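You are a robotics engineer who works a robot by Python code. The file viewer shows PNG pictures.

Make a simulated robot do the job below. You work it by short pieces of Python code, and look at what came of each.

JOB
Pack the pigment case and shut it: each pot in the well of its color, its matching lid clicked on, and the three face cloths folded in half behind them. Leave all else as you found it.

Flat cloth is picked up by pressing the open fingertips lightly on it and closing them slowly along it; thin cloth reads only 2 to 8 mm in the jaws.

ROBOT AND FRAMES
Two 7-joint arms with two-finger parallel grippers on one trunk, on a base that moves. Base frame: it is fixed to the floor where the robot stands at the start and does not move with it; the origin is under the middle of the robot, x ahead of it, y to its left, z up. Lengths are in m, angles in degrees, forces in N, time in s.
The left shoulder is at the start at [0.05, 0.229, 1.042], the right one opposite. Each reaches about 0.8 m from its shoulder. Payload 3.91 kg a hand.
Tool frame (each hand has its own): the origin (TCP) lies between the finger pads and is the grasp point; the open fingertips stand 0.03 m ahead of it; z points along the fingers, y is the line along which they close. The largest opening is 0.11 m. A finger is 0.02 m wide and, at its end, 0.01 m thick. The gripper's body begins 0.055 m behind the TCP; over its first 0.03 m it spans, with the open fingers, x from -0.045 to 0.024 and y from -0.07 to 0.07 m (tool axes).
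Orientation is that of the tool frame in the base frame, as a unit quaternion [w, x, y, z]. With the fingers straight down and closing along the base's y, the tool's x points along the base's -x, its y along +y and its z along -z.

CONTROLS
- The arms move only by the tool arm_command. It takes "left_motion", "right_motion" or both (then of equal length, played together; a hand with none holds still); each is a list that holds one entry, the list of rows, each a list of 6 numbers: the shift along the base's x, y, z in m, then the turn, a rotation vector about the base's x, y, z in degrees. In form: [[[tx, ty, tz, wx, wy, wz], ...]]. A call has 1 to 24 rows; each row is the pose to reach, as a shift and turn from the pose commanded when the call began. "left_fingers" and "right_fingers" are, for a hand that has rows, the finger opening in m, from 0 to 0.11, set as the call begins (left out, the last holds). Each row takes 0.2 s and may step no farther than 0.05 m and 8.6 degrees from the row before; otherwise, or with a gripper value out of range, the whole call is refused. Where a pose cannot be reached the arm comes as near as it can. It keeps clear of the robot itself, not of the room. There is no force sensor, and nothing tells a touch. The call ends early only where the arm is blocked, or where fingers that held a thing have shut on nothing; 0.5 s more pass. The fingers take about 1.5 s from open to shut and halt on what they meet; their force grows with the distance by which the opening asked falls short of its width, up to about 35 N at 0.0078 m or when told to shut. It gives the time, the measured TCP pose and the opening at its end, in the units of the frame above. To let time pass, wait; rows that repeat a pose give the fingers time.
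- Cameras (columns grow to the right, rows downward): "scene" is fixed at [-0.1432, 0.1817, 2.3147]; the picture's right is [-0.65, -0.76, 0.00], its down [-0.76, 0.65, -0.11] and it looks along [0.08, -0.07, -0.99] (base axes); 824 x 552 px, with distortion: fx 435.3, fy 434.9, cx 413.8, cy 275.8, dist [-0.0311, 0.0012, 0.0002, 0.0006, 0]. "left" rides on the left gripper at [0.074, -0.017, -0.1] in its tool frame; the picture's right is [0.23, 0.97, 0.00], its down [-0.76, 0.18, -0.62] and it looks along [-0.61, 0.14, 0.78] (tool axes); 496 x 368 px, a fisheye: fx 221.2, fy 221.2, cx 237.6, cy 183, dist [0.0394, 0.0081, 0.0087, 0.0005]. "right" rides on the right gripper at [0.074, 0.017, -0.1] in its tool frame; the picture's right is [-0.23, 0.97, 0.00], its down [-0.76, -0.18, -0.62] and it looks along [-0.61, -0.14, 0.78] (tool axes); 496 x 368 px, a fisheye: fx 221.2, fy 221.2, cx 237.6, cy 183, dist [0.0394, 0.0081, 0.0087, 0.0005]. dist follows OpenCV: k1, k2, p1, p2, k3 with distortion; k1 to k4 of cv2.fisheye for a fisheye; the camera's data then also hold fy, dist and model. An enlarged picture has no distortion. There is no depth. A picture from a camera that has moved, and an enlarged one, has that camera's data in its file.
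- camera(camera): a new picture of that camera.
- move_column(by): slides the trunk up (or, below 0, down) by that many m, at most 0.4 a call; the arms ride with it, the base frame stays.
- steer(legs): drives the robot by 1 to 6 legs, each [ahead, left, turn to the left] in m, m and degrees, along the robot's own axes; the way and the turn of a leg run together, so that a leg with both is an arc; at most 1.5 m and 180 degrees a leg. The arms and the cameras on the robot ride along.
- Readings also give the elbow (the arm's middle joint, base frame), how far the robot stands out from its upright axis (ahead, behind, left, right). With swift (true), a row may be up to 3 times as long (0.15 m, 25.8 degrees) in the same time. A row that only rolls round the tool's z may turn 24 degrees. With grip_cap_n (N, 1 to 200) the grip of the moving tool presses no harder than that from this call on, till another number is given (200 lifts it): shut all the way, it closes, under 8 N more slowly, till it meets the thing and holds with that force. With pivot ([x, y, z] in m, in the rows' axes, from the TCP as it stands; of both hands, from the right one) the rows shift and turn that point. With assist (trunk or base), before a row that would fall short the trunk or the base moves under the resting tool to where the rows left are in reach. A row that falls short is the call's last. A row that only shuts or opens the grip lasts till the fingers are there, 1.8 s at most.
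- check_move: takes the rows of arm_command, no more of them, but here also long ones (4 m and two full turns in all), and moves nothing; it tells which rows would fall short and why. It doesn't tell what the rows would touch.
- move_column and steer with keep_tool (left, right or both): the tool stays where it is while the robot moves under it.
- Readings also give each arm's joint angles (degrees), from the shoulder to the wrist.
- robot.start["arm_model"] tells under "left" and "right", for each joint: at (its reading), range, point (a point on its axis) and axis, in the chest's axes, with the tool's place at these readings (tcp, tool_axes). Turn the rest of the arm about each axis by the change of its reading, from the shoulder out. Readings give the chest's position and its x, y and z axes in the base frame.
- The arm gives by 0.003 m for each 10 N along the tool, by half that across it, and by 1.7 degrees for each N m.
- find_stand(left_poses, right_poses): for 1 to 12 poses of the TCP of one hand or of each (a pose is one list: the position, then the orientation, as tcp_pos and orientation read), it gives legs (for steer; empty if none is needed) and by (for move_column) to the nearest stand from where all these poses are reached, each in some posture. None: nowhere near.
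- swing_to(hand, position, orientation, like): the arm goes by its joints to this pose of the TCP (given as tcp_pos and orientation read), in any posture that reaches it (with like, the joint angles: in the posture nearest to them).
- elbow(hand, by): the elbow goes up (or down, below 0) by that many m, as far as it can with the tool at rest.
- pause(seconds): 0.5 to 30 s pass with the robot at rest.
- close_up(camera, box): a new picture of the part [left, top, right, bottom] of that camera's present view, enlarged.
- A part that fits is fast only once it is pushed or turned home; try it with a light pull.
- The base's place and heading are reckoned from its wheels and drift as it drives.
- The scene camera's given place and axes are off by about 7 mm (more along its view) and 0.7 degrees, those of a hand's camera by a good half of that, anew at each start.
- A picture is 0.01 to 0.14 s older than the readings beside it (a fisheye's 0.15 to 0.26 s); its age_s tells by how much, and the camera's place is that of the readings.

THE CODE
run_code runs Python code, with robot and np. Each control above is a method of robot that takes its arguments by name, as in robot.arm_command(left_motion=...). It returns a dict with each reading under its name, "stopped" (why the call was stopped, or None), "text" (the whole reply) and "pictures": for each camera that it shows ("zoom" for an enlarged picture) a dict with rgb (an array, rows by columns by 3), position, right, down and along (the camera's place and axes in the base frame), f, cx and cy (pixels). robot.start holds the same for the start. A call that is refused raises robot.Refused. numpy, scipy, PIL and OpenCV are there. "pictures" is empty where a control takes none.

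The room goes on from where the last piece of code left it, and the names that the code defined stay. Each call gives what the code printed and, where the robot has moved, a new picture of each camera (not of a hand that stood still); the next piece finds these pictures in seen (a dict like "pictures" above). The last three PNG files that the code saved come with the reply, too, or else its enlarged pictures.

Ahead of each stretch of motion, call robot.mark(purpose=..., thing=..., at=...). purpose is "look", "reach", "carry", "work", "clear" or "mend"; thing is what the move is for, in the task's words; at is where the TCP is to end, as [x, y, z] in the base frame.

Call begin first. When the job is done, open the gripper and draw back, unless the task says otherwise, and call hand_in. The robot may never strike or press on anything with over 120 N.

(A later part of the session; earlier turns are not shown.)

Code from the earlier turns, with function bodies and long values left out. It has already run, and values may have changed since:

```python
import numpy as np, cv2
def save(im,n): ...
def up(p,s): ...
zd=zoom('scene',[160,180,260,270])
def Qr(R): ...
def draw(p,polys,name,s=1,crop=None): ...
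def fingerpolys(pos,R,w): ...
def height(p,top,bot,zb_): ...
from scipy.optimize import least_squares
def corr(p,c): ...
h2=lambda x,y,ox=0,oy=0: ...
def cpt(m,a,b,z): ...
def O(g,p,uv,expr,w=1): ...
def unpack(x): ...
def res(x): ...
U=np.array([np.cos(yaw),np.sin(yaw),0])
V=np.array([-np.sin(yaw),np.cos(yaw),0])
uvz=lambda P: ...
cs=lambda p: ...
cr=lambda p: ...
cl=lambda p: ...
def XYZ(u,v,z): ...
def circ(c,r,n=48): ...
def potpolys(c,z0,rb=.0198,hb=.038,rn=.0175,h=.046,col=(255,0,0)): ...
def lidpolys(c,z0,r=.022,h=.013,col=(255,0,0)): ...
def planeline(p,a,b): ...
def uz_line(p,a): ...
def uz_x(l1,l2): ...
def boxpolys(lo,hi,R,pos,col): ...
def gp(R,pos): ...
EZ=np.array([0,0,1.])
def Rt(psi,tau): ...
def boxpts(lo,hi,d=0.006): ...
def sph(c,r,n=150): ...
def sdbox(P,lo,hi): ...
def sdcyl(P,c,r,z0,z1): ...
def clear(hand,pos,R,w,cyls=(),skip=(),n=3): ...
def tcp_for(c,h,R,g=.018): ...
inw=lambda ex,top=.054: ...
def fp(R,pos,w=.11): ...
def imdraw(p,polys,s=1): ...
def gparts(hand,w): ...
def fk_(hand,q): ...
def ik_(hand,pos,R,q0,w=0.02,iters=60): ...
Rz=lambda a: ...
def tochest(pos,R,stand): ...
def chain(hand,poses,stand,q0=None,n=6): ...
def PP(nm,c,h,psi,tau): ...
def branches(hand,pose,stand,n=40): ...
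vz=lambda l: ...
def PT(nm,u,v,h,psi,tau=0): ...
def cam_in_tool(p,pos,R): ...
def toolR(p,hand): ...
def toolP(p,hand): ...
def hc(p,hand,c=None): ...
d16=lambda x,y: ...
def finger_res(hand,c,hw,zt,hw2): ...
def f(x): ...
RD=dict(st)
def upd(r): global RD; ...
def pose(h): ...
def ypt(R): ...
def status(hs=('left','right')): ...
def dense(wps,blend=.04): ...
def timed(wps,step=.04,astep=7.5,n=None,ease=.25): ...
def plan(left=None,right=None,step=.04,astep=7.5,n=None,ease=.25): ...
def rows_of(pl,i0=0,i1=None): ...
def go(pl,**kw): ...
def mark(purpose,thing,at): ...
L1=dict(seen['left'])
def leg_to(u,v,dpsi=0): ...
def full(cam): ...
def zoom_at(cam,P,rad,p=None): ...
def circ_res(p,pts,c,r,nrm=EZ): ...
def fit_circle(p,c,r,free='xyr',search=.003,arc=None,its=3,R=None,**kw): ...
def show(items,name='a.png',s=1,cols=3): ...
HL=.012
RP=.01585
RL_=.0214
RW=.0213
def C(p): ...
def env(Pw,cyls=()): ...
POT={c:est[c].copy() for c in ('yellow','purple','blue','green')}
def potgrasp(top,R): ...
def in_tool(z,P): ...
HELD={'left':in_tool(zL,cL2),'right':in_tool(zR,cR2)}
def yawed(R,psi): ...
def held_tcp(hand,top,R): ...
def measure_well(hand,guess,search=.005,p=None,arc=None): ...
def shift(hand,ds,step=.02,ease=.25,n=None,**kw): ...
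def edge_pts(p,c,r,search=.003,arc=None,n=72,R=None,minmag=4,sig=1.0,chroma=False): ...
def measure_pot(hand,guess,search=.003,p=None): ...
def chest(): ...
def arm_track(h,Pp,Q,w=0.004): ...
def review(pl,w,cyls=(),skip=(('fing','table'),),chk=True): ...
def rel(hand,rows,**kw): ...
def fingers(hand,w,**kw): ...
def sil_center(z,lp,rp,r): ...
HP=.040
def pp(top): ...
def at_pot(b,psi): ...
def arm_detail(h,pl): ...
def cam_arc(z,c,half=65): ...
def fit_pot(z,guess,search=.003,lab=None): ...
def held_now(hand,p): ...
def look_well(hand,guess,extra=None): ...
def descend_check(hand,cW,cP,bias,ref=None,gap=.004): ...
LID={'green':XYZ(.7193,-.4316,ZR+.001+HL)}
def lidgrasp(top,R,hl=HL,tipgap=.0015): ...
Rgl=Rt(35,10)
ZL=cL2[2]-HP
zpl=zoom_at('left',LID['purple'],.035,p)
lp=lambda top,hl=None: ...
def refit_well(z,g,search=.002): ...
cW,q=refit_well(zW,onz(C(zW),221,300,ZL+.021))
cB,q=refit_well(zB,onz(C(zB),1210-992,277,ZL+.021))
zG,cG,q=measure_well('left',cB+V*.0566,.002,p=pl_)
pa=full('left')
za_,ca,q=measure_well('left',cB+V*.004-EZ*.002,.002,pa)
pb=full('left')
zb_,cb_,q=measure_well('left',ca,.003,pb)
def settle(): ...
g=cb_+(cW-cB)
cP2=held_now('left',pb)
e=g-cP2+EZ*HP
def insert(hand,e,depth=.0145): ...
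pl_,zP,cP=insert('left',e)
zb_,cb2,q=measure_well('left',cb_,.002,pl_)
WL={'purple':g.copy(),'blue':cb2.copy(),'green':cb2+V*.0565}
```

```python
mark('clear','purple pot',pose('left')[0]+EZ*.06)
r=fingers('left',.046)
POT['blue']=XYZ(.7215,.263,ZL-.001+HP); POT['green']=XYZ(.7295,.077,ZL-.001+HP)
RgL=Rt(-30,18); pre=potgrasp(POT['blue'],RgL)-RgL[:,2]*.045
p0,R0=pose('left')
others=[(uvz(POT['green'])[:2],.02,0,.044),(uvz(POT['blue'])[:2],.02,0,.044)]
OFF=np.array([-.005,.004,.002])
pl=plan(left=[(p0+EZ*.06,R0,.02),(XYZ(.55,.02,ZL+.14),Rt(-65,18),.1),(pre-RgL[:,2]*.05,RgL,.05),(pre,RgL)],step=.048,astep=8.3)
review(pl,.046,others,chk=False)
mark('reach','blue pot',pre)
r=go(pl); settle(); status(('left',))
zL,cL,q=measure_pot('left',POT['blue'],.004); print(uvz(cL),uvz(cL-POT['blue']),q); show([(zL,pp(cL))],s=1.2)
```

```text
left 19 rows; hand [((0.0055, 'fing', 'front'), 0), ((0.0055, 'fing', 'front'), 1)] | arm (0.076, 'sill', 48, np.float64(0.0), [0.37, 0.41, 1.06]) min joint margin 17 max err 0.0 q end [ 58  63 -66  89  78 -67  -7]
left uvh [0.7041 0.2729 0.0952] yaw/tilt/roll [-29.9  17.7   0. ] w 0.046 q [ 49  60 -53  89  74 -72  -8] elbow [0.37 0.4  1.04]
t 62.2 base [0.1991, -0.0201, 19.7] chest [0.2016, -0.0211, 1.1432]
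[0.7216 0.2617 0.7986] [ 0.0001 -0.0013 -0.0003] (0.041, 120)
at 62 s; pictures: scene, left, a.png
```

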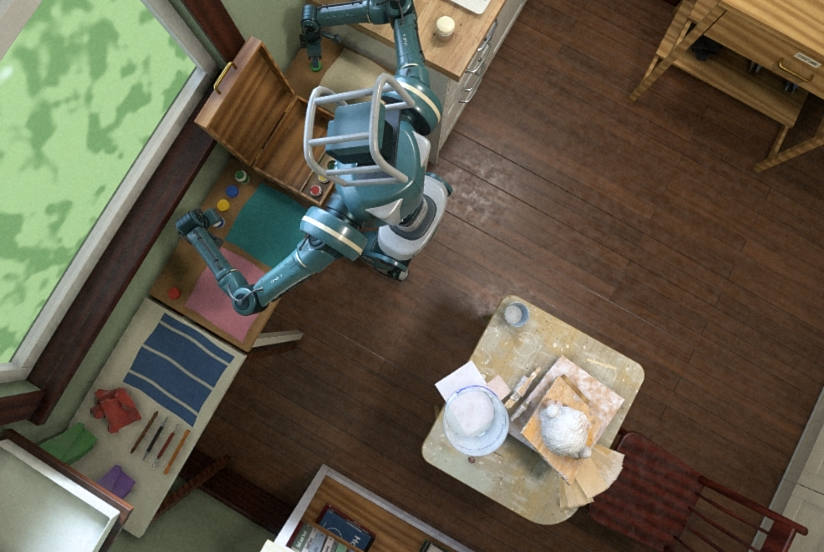

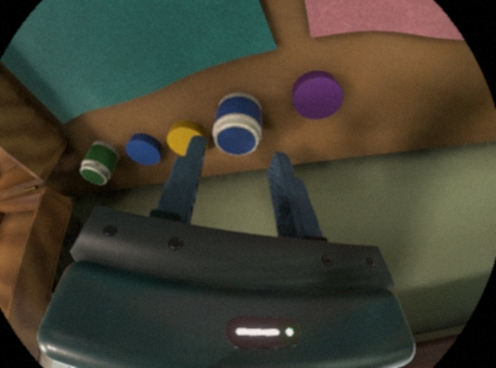

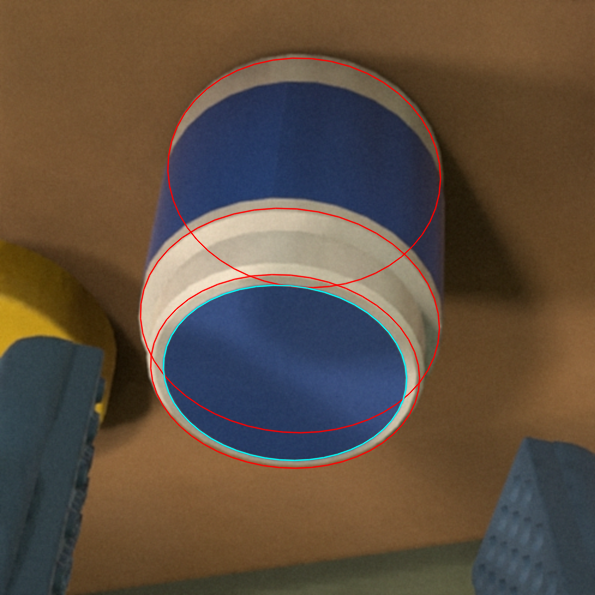

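```python
def pick_pot(hand,c,R,name,w=.054):
    g=potgrasp(c,R); mark('reach',name,g)
    r=go(plan(**{hand:[(g-R[:,2]*.025,R,.012),(g,R)]},step=.02),**{hand+'_fingers':w})
    r=fingers(hand,0,grip_cap_n=15)
    z,c2,q=measure_pot(hand,c,.003); HELD[hand]=in_tool(z,c2); print('width',RD[hand+'_width'],'held',HELD[hand],uvz(c2-c),q)
    return toolR(z,hand),z,c2
Rg,zL,cL2=pick_pot('left',cL,RgL,'blue pot')
assert .034<RD['left_width']<.04
Rw=yawed(Rg,-90); p0=pose('left')[0]
hov=held_tcp('left',WL['blue']+EZ*(.008+HP),Rw)
pl=plan(left=[(p0+EZ*.05-U*.015,Rg,.03),(XYZ(.60,.13,hov[2]+.075),yawed(Rg,-55),.12),(hov+EZ*.065,Rw,.035),(hov,Rw)],step=.046,astep=8.3)
review(pl,.04,others[:1],chk=False)
print(np.round([uvz(p-R@(-HELD['left']))-[0,0,ZL+HP] for p,R in zip(pl['left'][1],pl['left'][2].as_matrix())],3))
```

```text
width 0.0372 held [-0.0015  0.0006  0.0104] [-0.0009 -0.0001 -0.0001] (0.063, 120)
left 18 rows; hand [((0.0077, 'fing', 'front'), 17), ((0.0111, 'fing', 'front'), 15)] | arm (0.057, 'sill', 48, np.float64(0.0), [0.38, 0.39, 1.02]) min joint margin 16 max err 0.0 q end [ 59  11 -89 114  56 -80  11]
[[ 0.72   0.262  0.003]
 [ 0.716  0.262  0.018]
 [ 0.706  0.258  0.04 ]
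 [ 0.686  0.236  0.059]
 [ 0.661  0.202  0.072]
 [ 0.635  0.166  0.084]
 [ 0.61   0.128  0.092]
 [ 0.588  0.088  0.096]
 [ 0.567  0.048  0.098]
 [ 0.547  0.006  0.097]
 [ 0.528 -0.035  0.096]
 [ 0.508 -0.076  0.095]
 [ 0.489 -0.118  0.093]
 [ 0.47  -0.158  0.092]
 [ 0.458 -0.182  0.071]
 [ 0.457 -0.184  0.046]
 [ 0.457 -0.184  0.031]
 [ 0.457 -0.184  0.026]]
at 65 s; pictures: scene, left, 193_zoom.png
```

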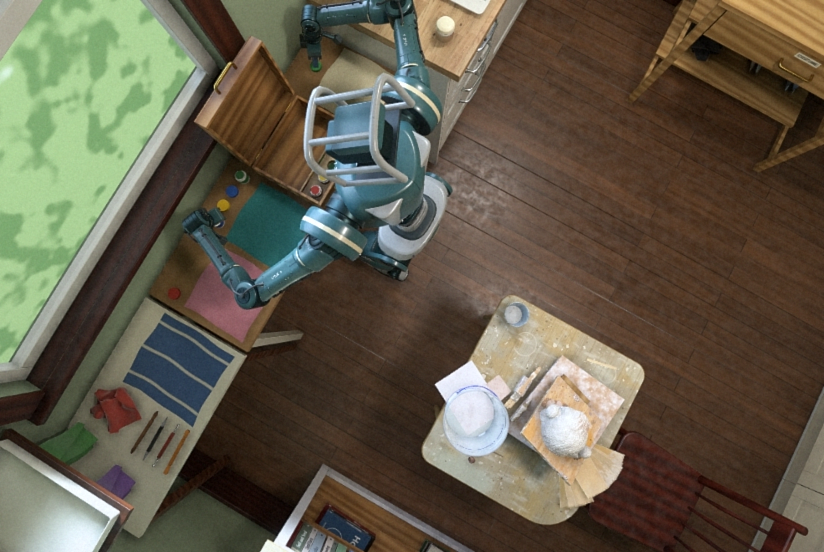

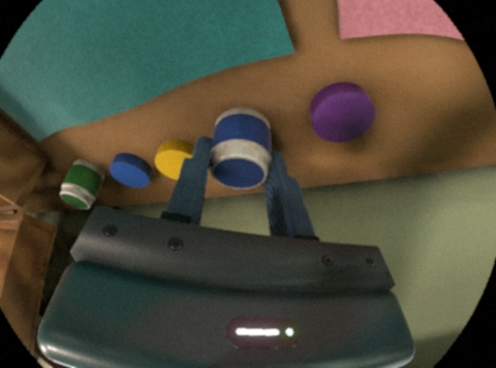

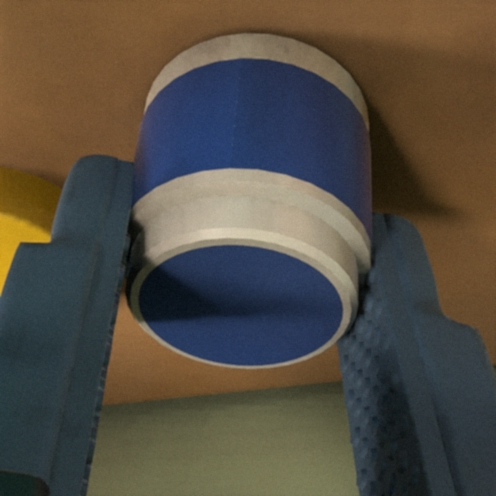

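```python
mark('carry','blue pot',hov)
r=go(pl); settle()
def near_check(hand,g,ref):
    p=full(hand); zP,cP2,q=measure_pot(hand,held_now(hand,p),.002,p); print('held',in_tool(zP,cP2),HELD[hand],q)
    kind,c0=ref
    z,c1,q=(measure_pot if kind=='pot' else measure_well)(hand,c0,.003,p); print('ref moved',uvz(c1-c0),q); g=g+(c1-c0)
    zW=zoom_at(hand,g+EZ*.01,.036,p)
    c2,_,pts,q=fit_circle(zW,g,RW,free='xy',search=.002,arc=cam_arc(zW,g,80)); print('rim arc vs ref',uvz(c2-g),q)
    e=c2-cP2+EZ*HP; print('well - pot bottom',uvz(e))
    show([(zW,[(circ(c2,RW),(255,0,0)),(circ(np.r_[cP2[:2],g[2]],.02),(0,255,255)),(circ(cP2-EZ*HP,.02),(0,255,0))]),(z,[(circ(c1,RP if kind=='pot' else RW),(255,0,0))])],s=1.3)
    return e,c2,c1
e,c2,c1=near_check('left',WL['blue'],('well',WL['green']))
```

```text
held [-0.0019  0.0005  0.0109] [-0.0015  0.0006  0.0104] (0.046, 120)
ref moved [-0.0005 -0.0008  0.0001] (0.083, 72)
rim arc vs ref [ 0.0007 -0.0002  0.    ] (0.08, 67)
well - pot bottom [ 0.0015  0.0008 -0.0084]
at 69 s; pictures: scene, left, a.png
```

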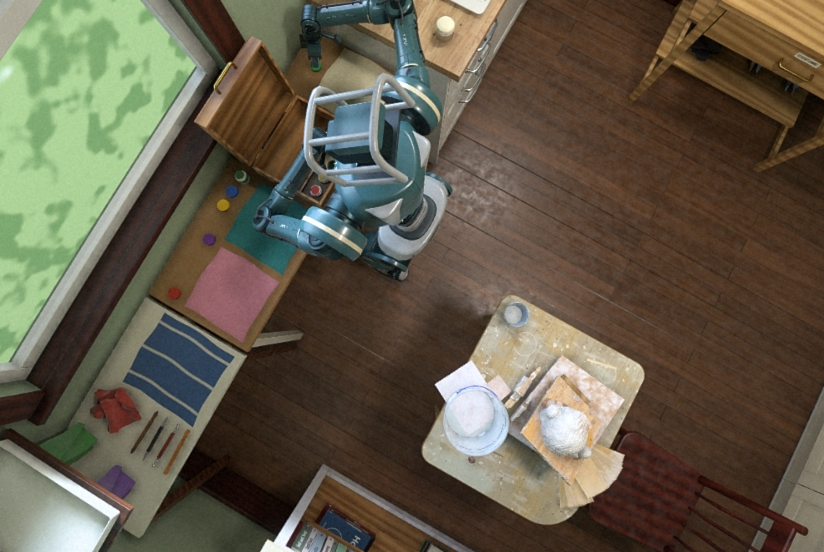

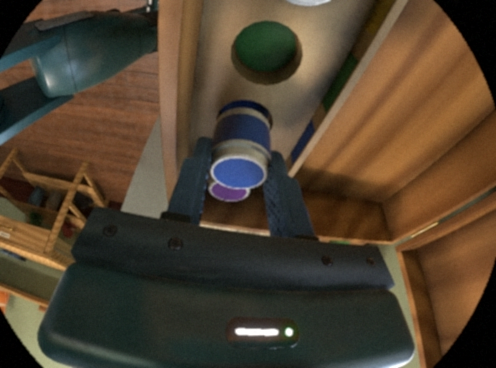

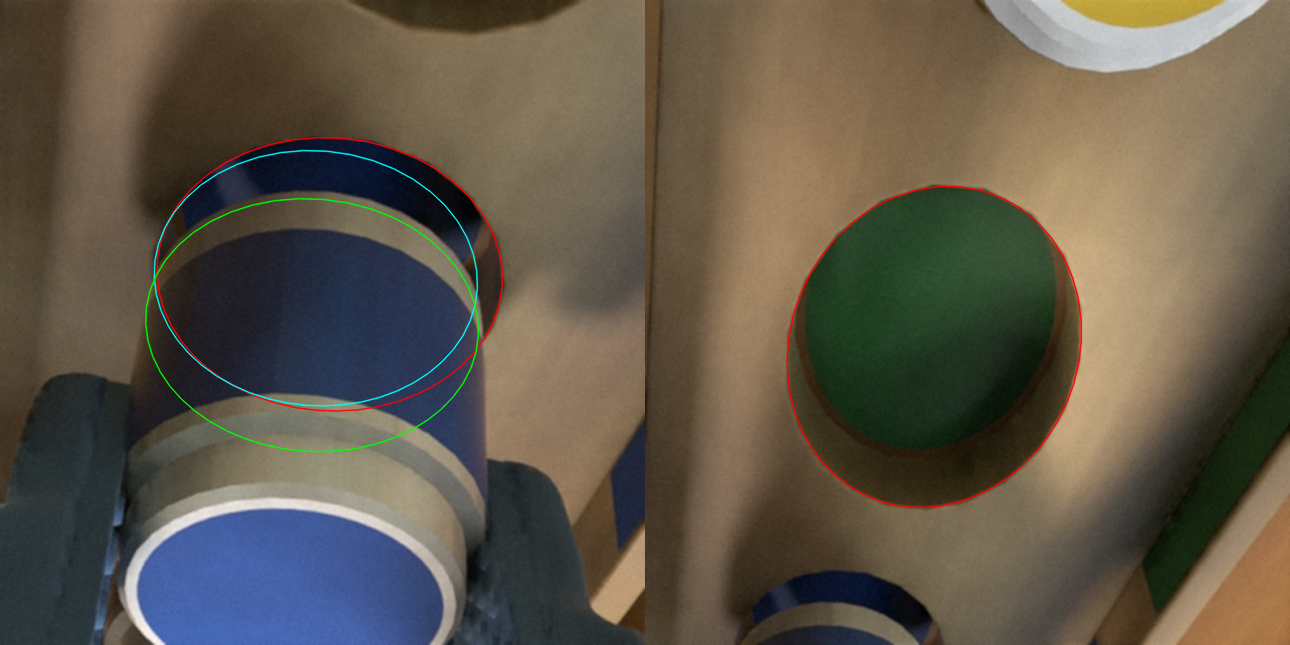

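```python
WL['green']=c1.copy(); WL['blue']=c2.copy()
pl_,zP,cP=insert('left',XYZ(.0012,.0005,e[2]),depth=.0140)
zb_,cb2,q=measure_well('left',c1,.002,pl_); print('pot top vs green well',uvz(cP-cb2),q)
zY,cY,q=measure_pot('left',cb2+V*.0566+EZ*.027,.003,pl_); print('yellow vs green well',uvz(cY-cb2),q)
show([(zP,[]),(zY,pp(cY))],s=1.2)
```

```text
held [-0.0017  0.0004  0.0107] [-0.0015  0.0006  0.0104] [ 0.4576 -0.1848  0.8055] (0.029, 120)
pot top vs green well [ 0.0004 -0.057   0.0272] (0.064, 68)
yellow vs green well [0.0002 0.0567 0.0261] (0.031, 93)
at 71 s; pictures: scene, left, a.png
```

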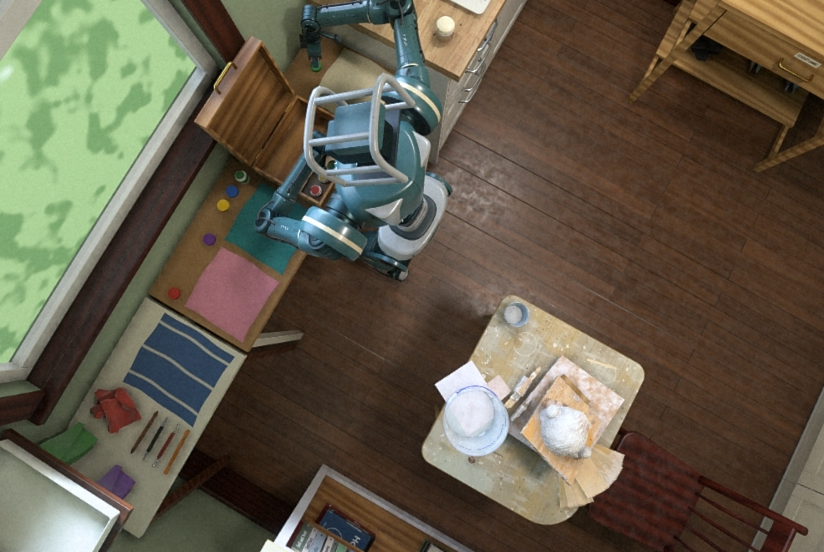

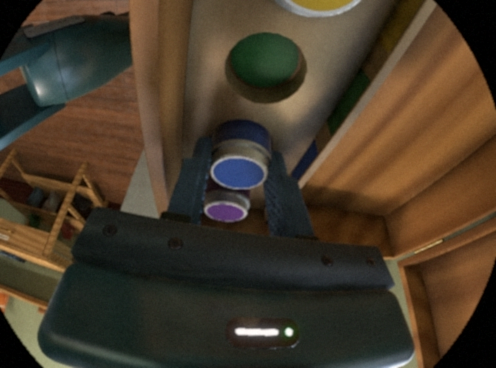

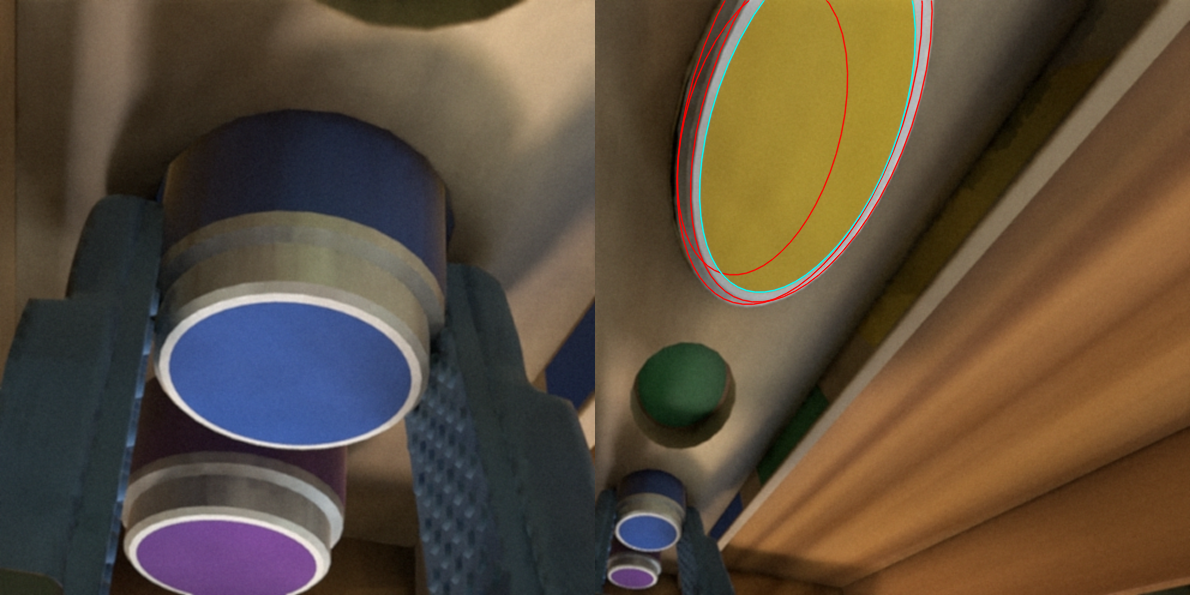

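```python
YL=cY.copy()
mark('clear','blue pot',pose('left')[0]+EZ*.06)
r=fingers('left',.046)
OFF=np.array([-.005,.007,.002]); POT['green']=XYZ(.7295,.076,ZL-.001+HP)
RgL=Rt(-73,22); g=potgrasp(POT['green'],RgL); pre=g-RgL[:,2]*.045
print(clear('left',g,RgL,.054,n=4))
p0,R0=pose('left')
pl=plan(left=[(p0+EZ*.06,R0,.02),(XYZ(.57,.03,ZL+.14),Rt(-80,20),.08),(pre-RgL[:,2]*.04-U*.02,RgL,.04),(pre,RgL)],step=.046,astep=8.3)
review(pl,.046,[(uvz(POT['green'])[:2],.02,0,.044)],chk=False)
print([clear('left',p,R,.046,n=1)[0] for p,R in list(zip(pl['left'][1],pl['left'][2].as_matrix()))[-8:]])
```

```text
[(0.015, 'wrist', 'sill'), (0.018, 'body', 'lid'), (0.0181, 'fing', 'table'), (0.0191, 'fing', 'lside')]
left 14 rows; hand [((-0.0003, 'body', 'sill'), 13), ((0.0025, 'body', 'sill'), 12)] | arm (0.03, 'sill', 43, np.float64(0.0), [0.45, 0.33, 1.04]) min joint margin 20 max err 0.0 q end [ 62  42 -68  83  83 -72 -38]
[(0.0533, 'fing', 'lside'), (0.04, 'fing', 'lside'), (0.0406, 'fing', 'lside'), (0.0379, 'fing', 'lid'), (0.0371, 'body', 'sill'), (0.0125, 'body', 'sill'), (0.0025, 'body', 'sill'), (-0.0003, 'body', 'sill')]
at 72 s; pictures: scene, left
```

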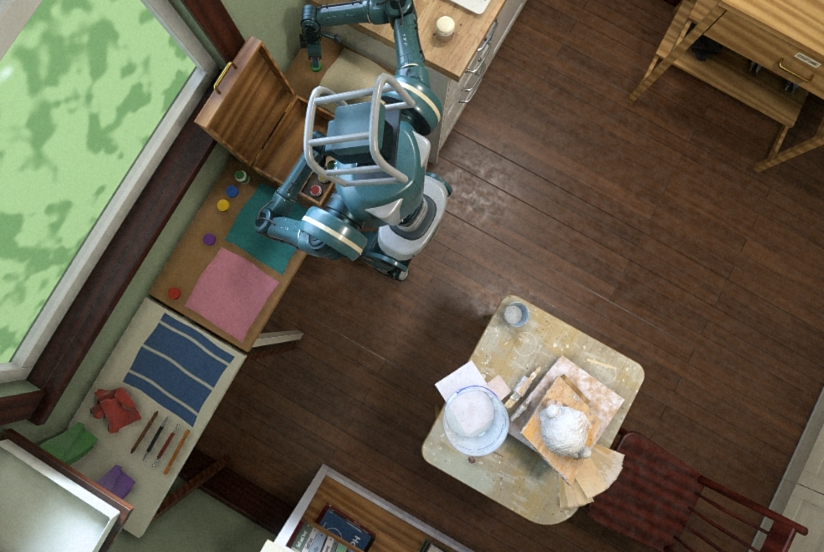

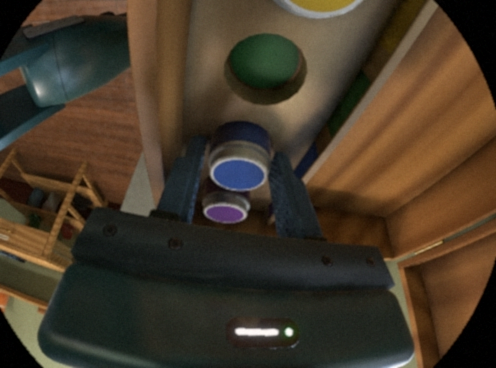

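```python
L1['cam']='left'
print('sill lower front edge',uz_x(uz_line(cs(zd),(160,237)),uz_line(C(L1),(400,231))))
save(up(L1,3)['rgb'][560:900,950:1488],'a.png')
for tau in (22,26,30):
    for psi in (-55,-62,-68,-75):
        R=Rt(psi,tau); g=potgrasp(POT['green'],R); pre=g-R[:,2]*.035-U*.012
        print(tau,psi,clear('left',g,R,.052,n=2,skip=[('fing','table')]),clear('left',pre,R,.052,n=1))
```

```text
sill lower front edge [0.7711 0.9619]
22 -55 [(0.01, 'body', 'lid'), (0.017, 'fing', 'lside')] [(0.0209, 'fing', 'lside')]
22 -62 [(0.0128, 'body', 'lid'), (0.0179, 'fing', 'lside')] [(0.0218, 'body', 'sill')]
22 -68 [(0.0155, 'body', 'lid'), (0.0184, 'fing', 'lside')] [(0.0159, 'body', 'sill')]
22 -75 [(0.0123, 'wrist', 'sill'), (0.0191, 'body', 'lid')] [(0.0097, 'body', 'sill')]
26 -55 [(0.0149, 'body', 'lid'), (0.0176, 'fing', 'lside')] [(0.0223, 'fing', 'lside')]
26 -62 [(0.0178, 'fing', 'lside'), (0.0178, 'fing', 'rear')] [(0.0261, 'fing', 'lside')]
26 -68 [(0.0181, 'fing', 'lside'), (0.0181, 'fing', 'rear')] [(0.0203, 'body', 'sill')]
26 -75 [(0.0156, 'wrist', 'sill'), (0.02, 'fing', 'lside')] [(0.0128, 'body', 'sill')]
30 -55 [(0.0183, 'fing', 'lside'), (0.0183, 'fing', 'rear')] [(0.0237, 'fing', 'lside')]
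30 -62 [(0.0177, 'fing', 'lside'), (0.0177, 'fing', 'rear')] [(0.0276, 'fing', 'lside')]
30 -68 [(0.0179, 'fing', 'lside'), (0.0179, 'fing', 'rear')] [(0.0248, 'body', 'sill')]
30 -75 [(0.0188, 'wrist', 'sill'), (0.0197, 'fing', 'lside')] [(0.0159, 'body', 'sill')]
at 72 s; pictures: a.png
```

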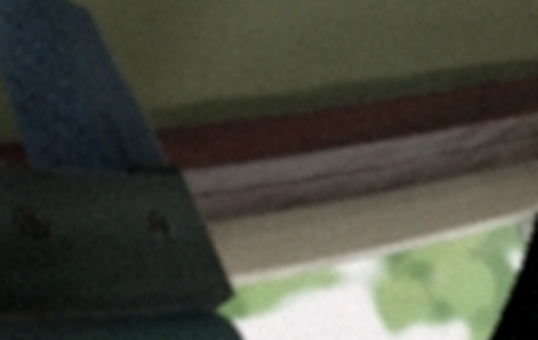

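```python
GH=.033
RgL=Rt(-60,26); g=potgrasp(POT['green'],RgL); pre=g-RgL[:,2]*.042-U*.01
pl=plan(left=[(p0+EZ*.06,R0,.02),(XYZ(.57,.04,ZL+.14),Rt(-72,22),.08),(pre-RgL[:,2]*.03-U*.025,RgL,.04),(pre,RgL)],step=.046,astep=8.3)
review(pl,.046,[(uvz(POT['green'])[:2],.02,0,.044)],chk=False)
print([clear('left',p,R,.046,n=1)[0] for p,R in list(zip(pl['left'][1],pl['left'][2].as_matrix()))[-8:]])
mark('reach','green pot',pre)
r=go(pl); settle(); status(('left',))
pl_=full('left')
zL,cL,q=measure_pot('left',POT['green'],.004,pl_); print(uvz(cL),uvz(cL-POT['green']),q)
zbl=zoom_at('left',XYZ(.738,.14,ZL+.01),.035,pl_)
show([(zL,pp(cL)),(zbl,lp(XYZ(.738,.14,ZL+.011)))],s=1.2)
```

```text
left 14 rows; hand [((0.0045, 'fing', 'front'), 0), ((0.0086, 'fing', 'front'), 1)] | arm (0.06, 'sill', 50, np.float64(0.0), [0.43, 0.35, 1.03]) min joint margin 18 max err 0.0 q end [ 57  48 -66  93  77 -65 -21]
[(0.0544, 'fing', 'lside'), (0.0387, 'fing', 'lside'), (0.0368, 'fing', 'lside'), (0.0383, 'fing', 'lside'), (0.0405, 'fing', 'lside'), (0.0363, 'fing', 'lside'), (0.0308, 'body', 'sill'), (0.0272, 'body', 'sill')]
left uvh [0.706  0.0994 0.0893] yaw/tilt/roll [-60.3  26.2  -0.2] w 0.0462 q [ 52  46 -58  93  74 -69 -23] elbow [0.42 0.35 1.01]
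t 75.4 base [0.1991, -0.0201, 19.7] chest [0.2014, -0.0211, 1.1422]
[0.7291 0.0739 0.7979] [-0.0004 -0.0021 -0.0011] (0.037, 120)
at 75 s; pictures: scene, left, a.png
```

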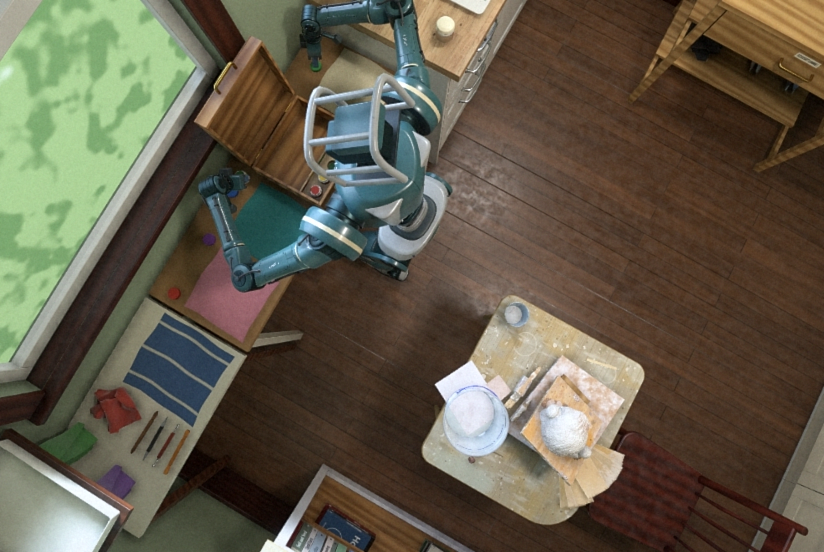

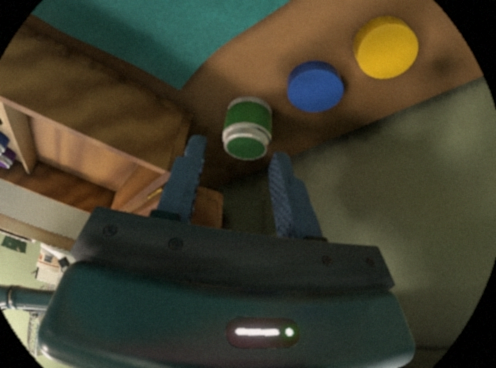

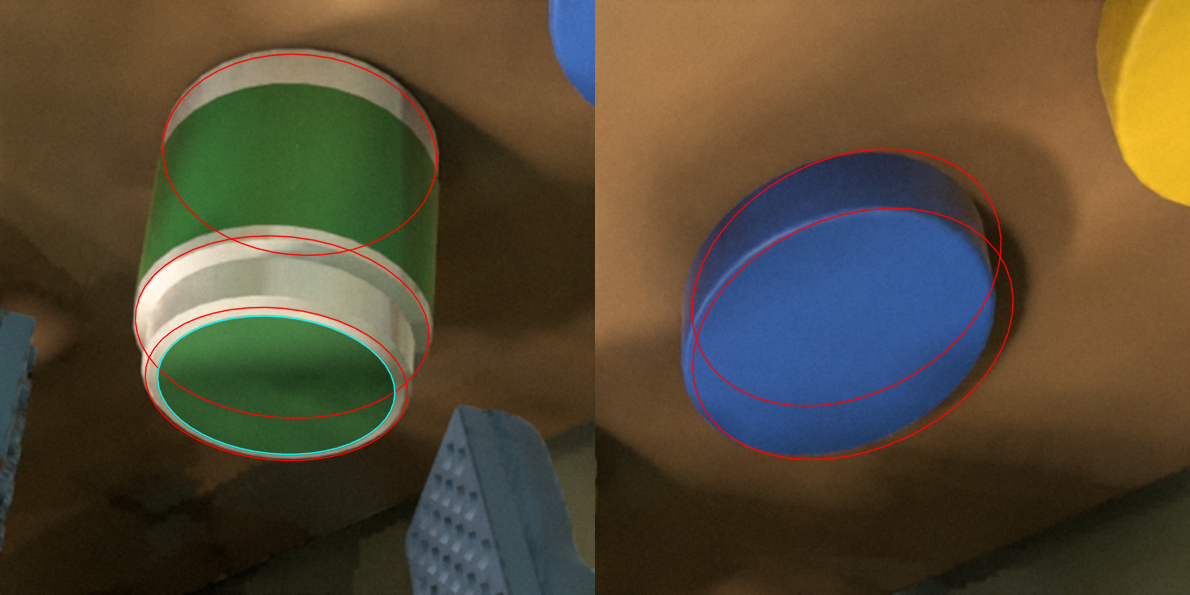

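```python
HP=.0407
Rg,zL,cL2=pick_pot('left',cL,RgL,'green pot')
assert .034<RD['left_width']<.04
Rw=yawed(Rg,-90); p0=pose('left')[0]
hov=held_tcp('left',WL['green']+EZ*(.008+HP),Rw)
pl=plan(left=[(p0+EZ*.035-U*.025+V*.018,Rg,.025),(XYZ(.62,.085,hov[2]+.078),yawed(Rg,-70),.05),(hov+EZ*.068,Rw,.035),(hov,Rw)],step=.042,astep=8.3)
inwell=[(uvz(WL['green']+V*.0566*k)[:2],.02,0,.049) for k in (-2,-1,1,2)]
review(pl,.04,inwell,chk=False)
print(np.round([uvz(p+R@HELD['left'])-[0,0,ZL+HP] for p,R in zip(pl['left'][1],pl['left'][2].as_matrix())],3))
```

```text
width 0.037 held [-0.0015  0.0006  0.0106] [-0.0006  0.0003 -0.0002] (0.053, 120)
left 15 rows; hand [((0.0069, 'fing', 'front'), 14), ((0.0106, 'fing', 'front'), 13)] | arm (0.04, 'sill', 49, np.float64(0.0), [0.43, 0.32, 0.99]) min joint margin 13 max err 0.0 q end [ 51  26 -83 125  53 -75   4]
[[ 0.726  0.077  0.001]
 [ 0.717  0.083  0.013]
 [ 0.7    0.09   0.034]
 [ 0.672  0.088  0.06 ]
 [ 0.641  0.08   0.086]
 [ 0.609  0.059  0.101]
 [ 0.581  0.028  0.102]
 [ 0.555 -0.005  0.1  ]
 [ 0.529 -0.037  0.099]
 [ 0.503 -0.07   0.097]
 [ 0.477 -0.103  0.095]
 [ 0.459 -0.126  0.076]
 [ 0.457 -0.128  0.048]
 [ 0.457 -0.128  0.032]
 [ 0.457 -0.128  0.026]]
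at 78 s; pictures: scene, left, 220_zoom.png
```

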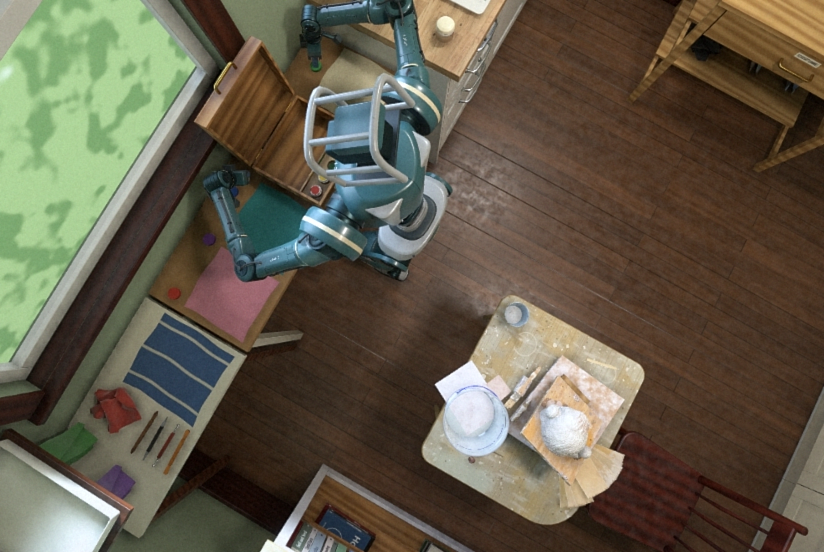

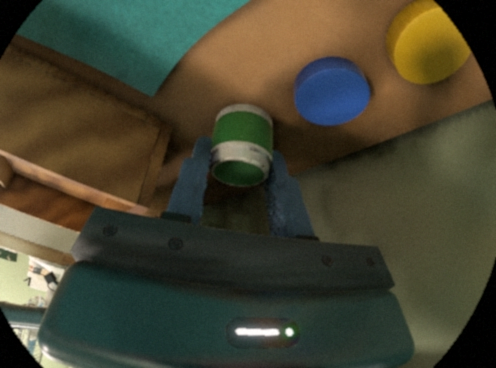

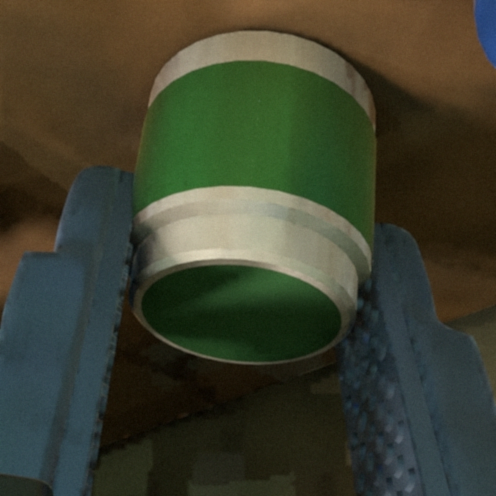

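```python
mark('carry','green pot',hov)
r=go(pl); settle(); status(('left',))
e,c2,c1=near_check('left',cb2,('pot',YL))
```

```text
left uvh [ 0.4565 -0.1218  0.0796] yaw/tilt/roll [-90.3  25.8  -0.1] w 0.037 q [ 47  26 -78 125  52 -78   1] elbow [0.45 0.26 0.95]
t 81.9 base [0.1991, -0.0201, 19.7] chest [0.2014, -0.0211, 1.1424]
held [-0.0014  0.0005  0.0105] [-0.0015  0.0006  0.0106] (0.059, 120)
ref moved [ 0.0002 -0.0003  0.0016] (0.037, 120)
rim arc vs ref [0.     0.0003 0.    ] (0.075, 43)
well - pot bottom [ 0.0012  0.0012 -0.0071]
at 82 s; pictures: scene, left, a.png
```

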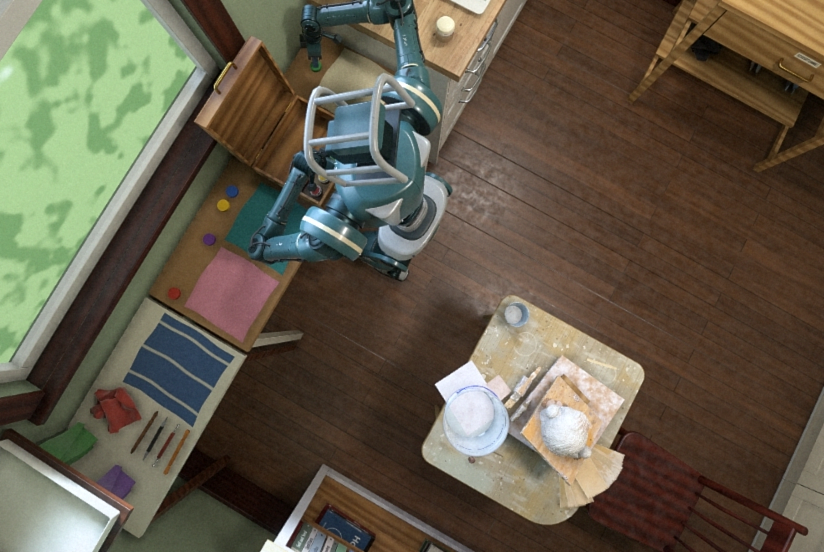

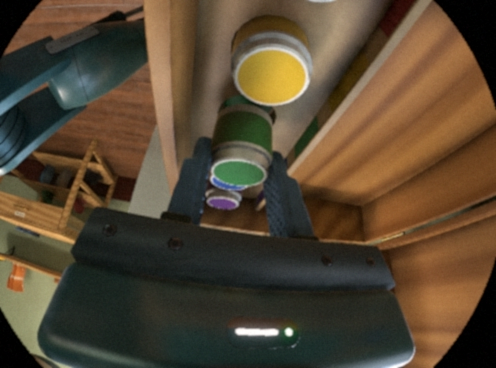

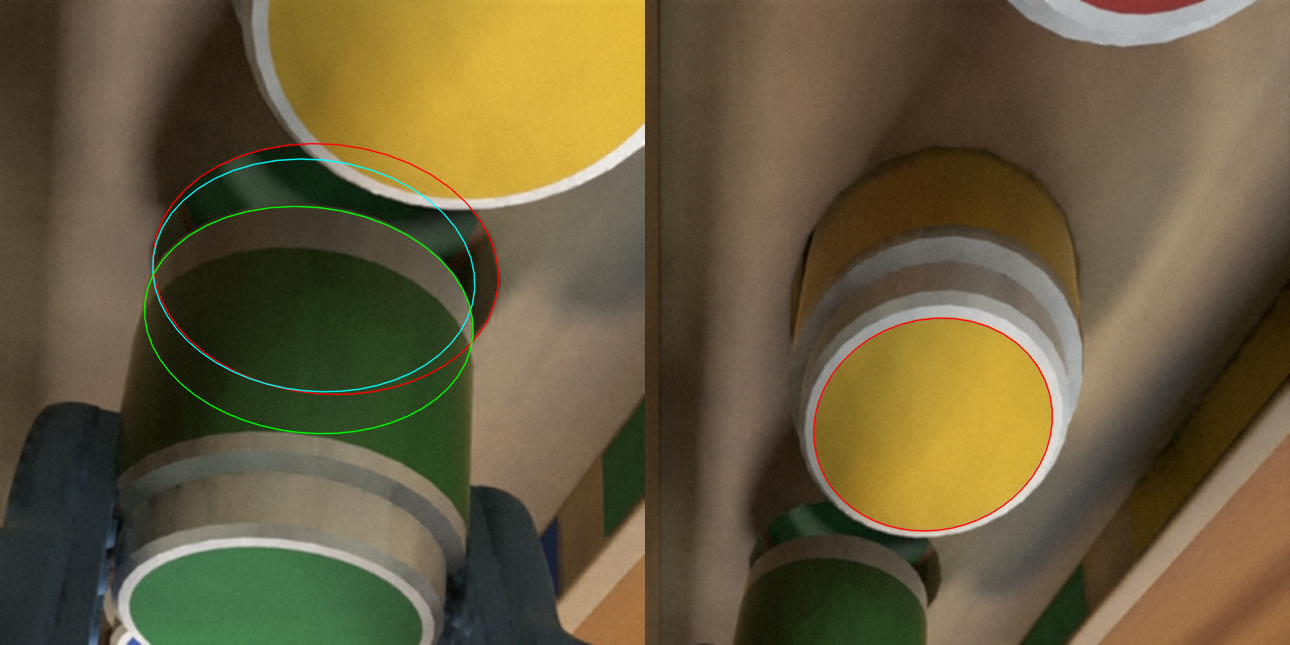

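```python
pl_,zP,cP=insert('left',XYZ(.0011,.0009,e[2]),depth=.0140)
zY,cY,q=measure_pot('left',c1,.003,pl_); print('green vs yellow',uvz(cP-cY),q)
show([(zP,[]),(zY,pp(cY))],s=1.2)
```

```text
held [-0.0014  0.0005  0.0105] [-0.0015  0.0006  0.0106] [ 0.4572 -0.1277  0.8065] (0.045, 120)
green vs yellow [-0.0005 -0.0564  0.0007] (0.039, 120)
at 84 s; pictures: scene, left, a.png
```

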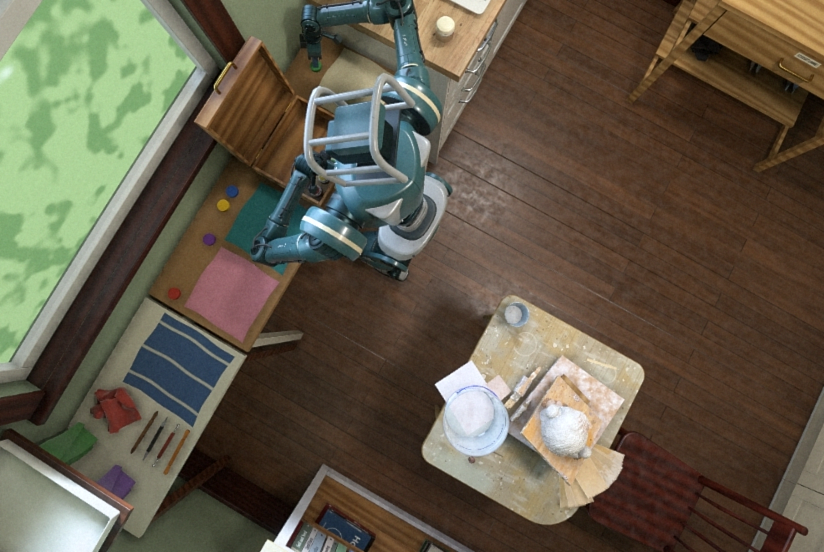

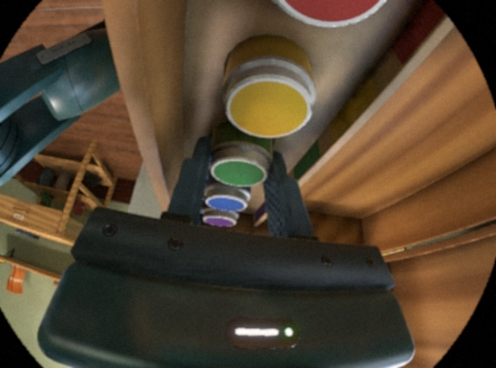

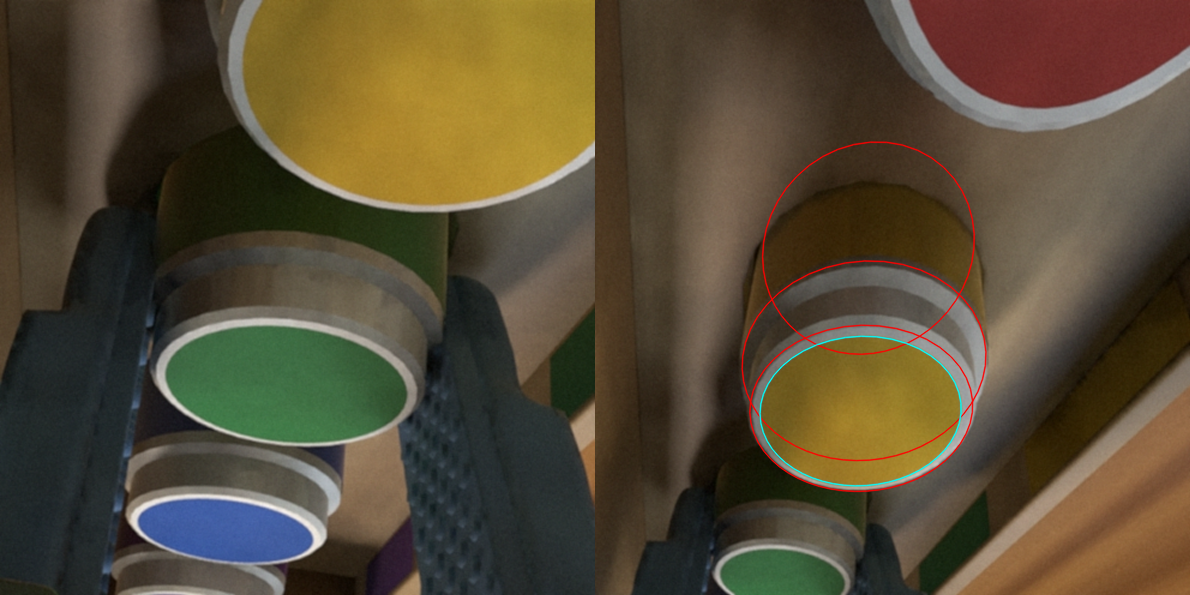

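```python
PL={'green':cP.copy(),'yellow':cY.copy()}
mark('clear','green pot',pose('left')[0]+EZ*.06)
r=fingers('left',.046)
ZL=.758; LID['purple']=XYZ(.7145,.333,ZL+HL)
Rll=Rt(-25,13); preP=lidgrasp(LID['purple'],Rll)-Rll[:,2]*.05
p0,R0=pose('left')
pl=plan(left=[(p0+EZ*.06,R0,.02),(XYZ(.56,.08,ZL+.14),Rt(-60,20),.1),(preP-Rll[:,2]*.04-U*.015,Rll,.05),(preP,Rll)],step=.048,astep=8.3)
review(pl,.046,chk=False)
mark('reach','purple lid',preP)
r=go(pl); settle(); status(('left',))
zG=zoom_at('right',LID['green']-EZ*.006,.03); zP=zoom_at('left',LID['purple']-EZ*.006,.03)
show([(zG,lp(LID['green'])),(zP,lp(LID['purple']))],s=1.6)
```

```text
left 17 rows; hand [((0.0039, 'fing', 'front'), 0), ((0.0061, 'fing', 'front'), 1)] | arm (0.068, 'sill', 44, np.float64(0.0), [0.37, 0.41, 1.06]) min joint margin 12 max err 0.0 q end [ 55  64 -61  80  79 -71 -12]
left uvh [0.6979 0.3399 0.0834] yaw/tilt/roll [-24.9  13.2   0.2] w 0.046 q [ 51  63 -57  80  77 -72 -12] elbow [0.36 0.41 1.06]
t 88.7 base [0.1991, -0.0201, 19.7] chest [0.2014, -0.0211, 1.1424]
at 89 s; pictures: scene, left, a.png
```

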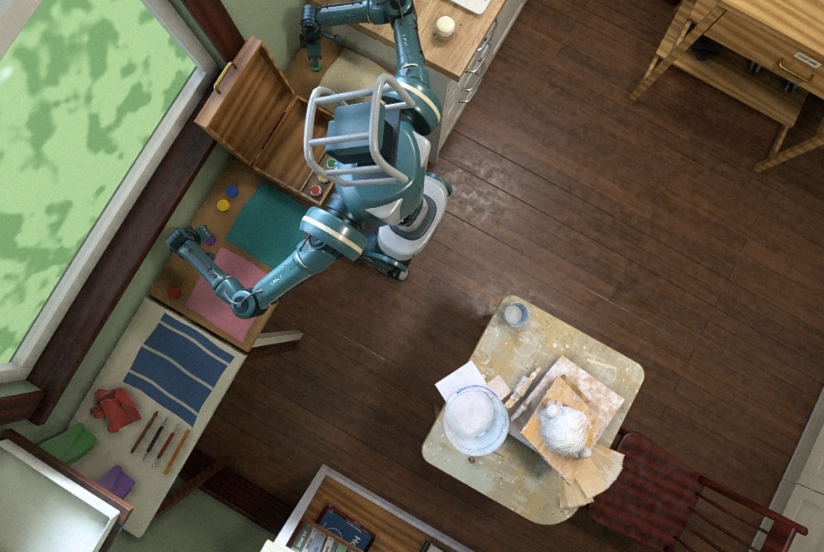

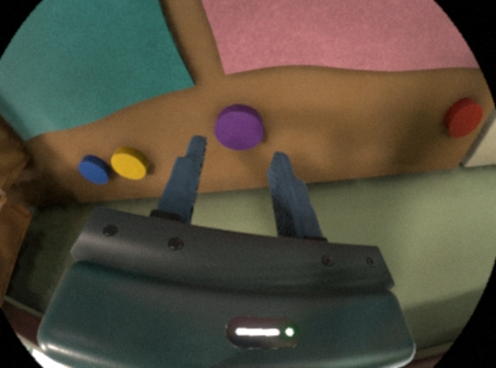

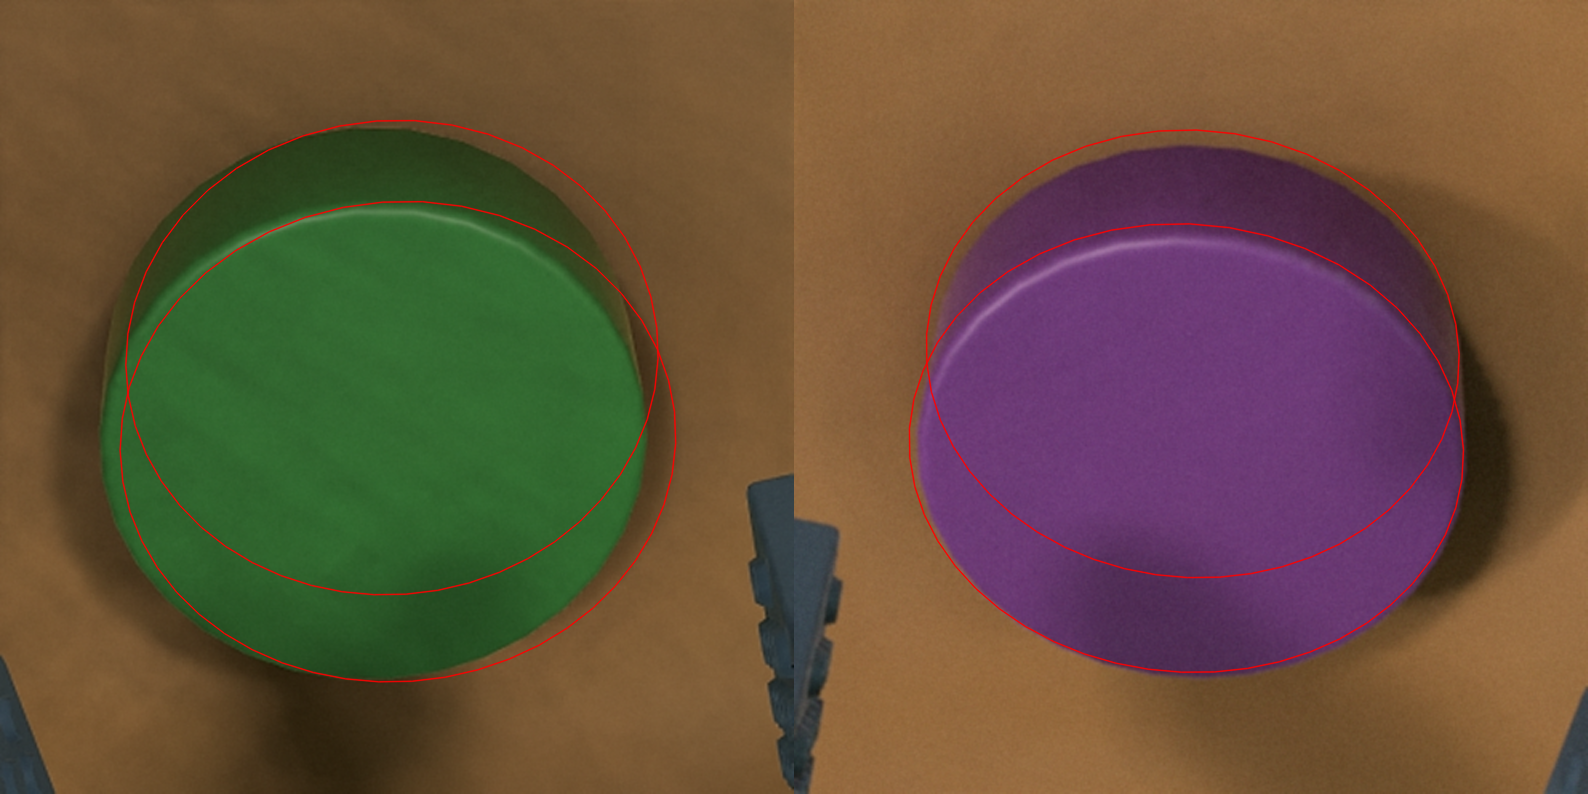

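```python
def lid_pts(z,top,r,hl,search,half_far=75,half_near=70,R=None,chroma=True):
    a=cam_arc(z,top,0)[0]; ax=EZ if R is None else R[:,2]
    far=edge_pts(z,top,r,search,arc=(a+180-half_far,a+180+half_far),n=60,minmag=1.5,chroma=chroma,R=R)
    near=edge_pts(z,top-ax*hl,r,search,arc=(a-half_near,a+half_near),n=60,minmag=1.5,chroma=chroma,R=R)
    return far,near
def fit_lid(z,top,search=.003,free='xyz',half_far=80,half_near=70,r=None,hl=None,zb=None):
    top=np.array(top,float); r=r or RL_; hl=hl or HL
    for it,(s_,ch) in enumerate(((search,True),(.0012,True),(.0006,False),(.0005,False))):
        far,near=lid_pts(z,top,r,hl,s_,half_far,half_near,chroma=ch)
        def un(x):
            if free=='xyz': return (np.r_[x[:2],top[2]] if it==0 else x[:3]),r,hl
            if free=='xyzh': return x[:3],r,x[3]
            if free=='xyrh': return np.r_[x[:2],zb+x[3]],x[2],x[3]
        def f(x):
            t,rr,h=un(x); return np.r_[circ_res(z,far,t,rr),circ_res(z,near,t-EZ*h,rr)]*1e3
        x0={'xyz':top,'xyzh':np.r_[top,hl],'xyrh':np.r_[top[:2],r,hl]}[free]
        s=least_squares(f,x0,loss='cauchy',f_scale=.12,x_scale=.001); top,r,hl=un(s.x)
    return top,r,hl,(round(float(np.median(np.abs(s.fun))),3),len(far),len(near))
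print('blue lid, table known',[uvz(t) if i==0 else t for i,t in enumerate(fit_lid(zbl,XYZ(.7365,.139,.7572+.012),free='xyrh',zb=.7572))])
print('purple lid, table known',[uvz(t) if i==0 else t for i,t in enumerate(fit_lid(zpl,XYZ(.7145,.334,.7592+.012),free='xyrh',zb=.7992-.0407))])
for z,g in ((zG,LID['green']),(zP,LID['purple'])):
    t,r_,h_,q=fit_lid(z,g,free='xyzh'); print(uvz(t),r_,h_,q)
```

```text
blue lid, table known [array([0.738 , 0.1381, 0.7688]), np.float64(0.021251768898937016), np.float64(0.011632715138453148), (0.036, 60, 58)]
purple lid, table known [array([0.7142, 0.336 , 0.7699]), np.float64(0.021049388978446472), np.float64(0.01141743551188769), (0.077, 60, 55)]
[ 0.7222 -0.4323  0.772 ] 0.0214 0.01226828772279271 (0.038, 60, 57)
[0.7167 0.3329 0.7682] 0.0214 0.01174114322978668 (0.037, 60, 60)
at 89 s; pictures: none, as the robot has not moved
```

```python
RL_=.0212; HL=.0118
tG=fit_lid(zG,LID['green'])[0]; tP=fit_lid(zP,LID['purple'])[0]; print(uvz(tG),uvz(tP))
def pick_lid(hand,t,R,name,w=.054):
    g=lidgrasp(t,R,HL,.0015); mark('reach',name,g)
    r=go(plan(**{hand:[(g-R[:,2]*.022,R,.012),(g,R)]},step=.018),**{hand+'_fingers':w})
    r=fingers(hand,0,grip_cap_n=15)
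    z=zoom_at(hand,t-EZ*.006,.032); t2,_,_,q=fit_lid(z,t,.002,half_far=55,half_near=60); HELD[hand]=in_tool(z,t2)
    print('width',RD[hand+'_width'],'held',HELD[hand],uvz(t2-t),q); show([(z,lp(t2)),(z,[])],s=1.5)
    return toolR(z,hand),z,t2
Rg,zG2,tG2=pick_lid('right',tG+EZ*.0005,Rgl,'green lid'); status(('right',))
```

```text
[ 0.721  -0.4329  0.774 ] [0.7159 0.3331 0.7694]
width 0.0422 held [-0.0015 -0.0002  0.022 ] [-0.0008 -0.     -0.0008] (0.038, 56, 60)
right uvh [ 0.7165 -0.4362  0.0387] yaw/tilt/roll [34.8  9.9  0. ] w 0.0422 q [ 71  52 -91  76  85 -62 -12] elbow [ 0.42 -0.55  1.08]
t 90.7 base [0.1991, -0.0201, 19.7] chest [0.2013, -0.0211, 1.1424]
at 91 s; pictures: scene, right, a.png
```

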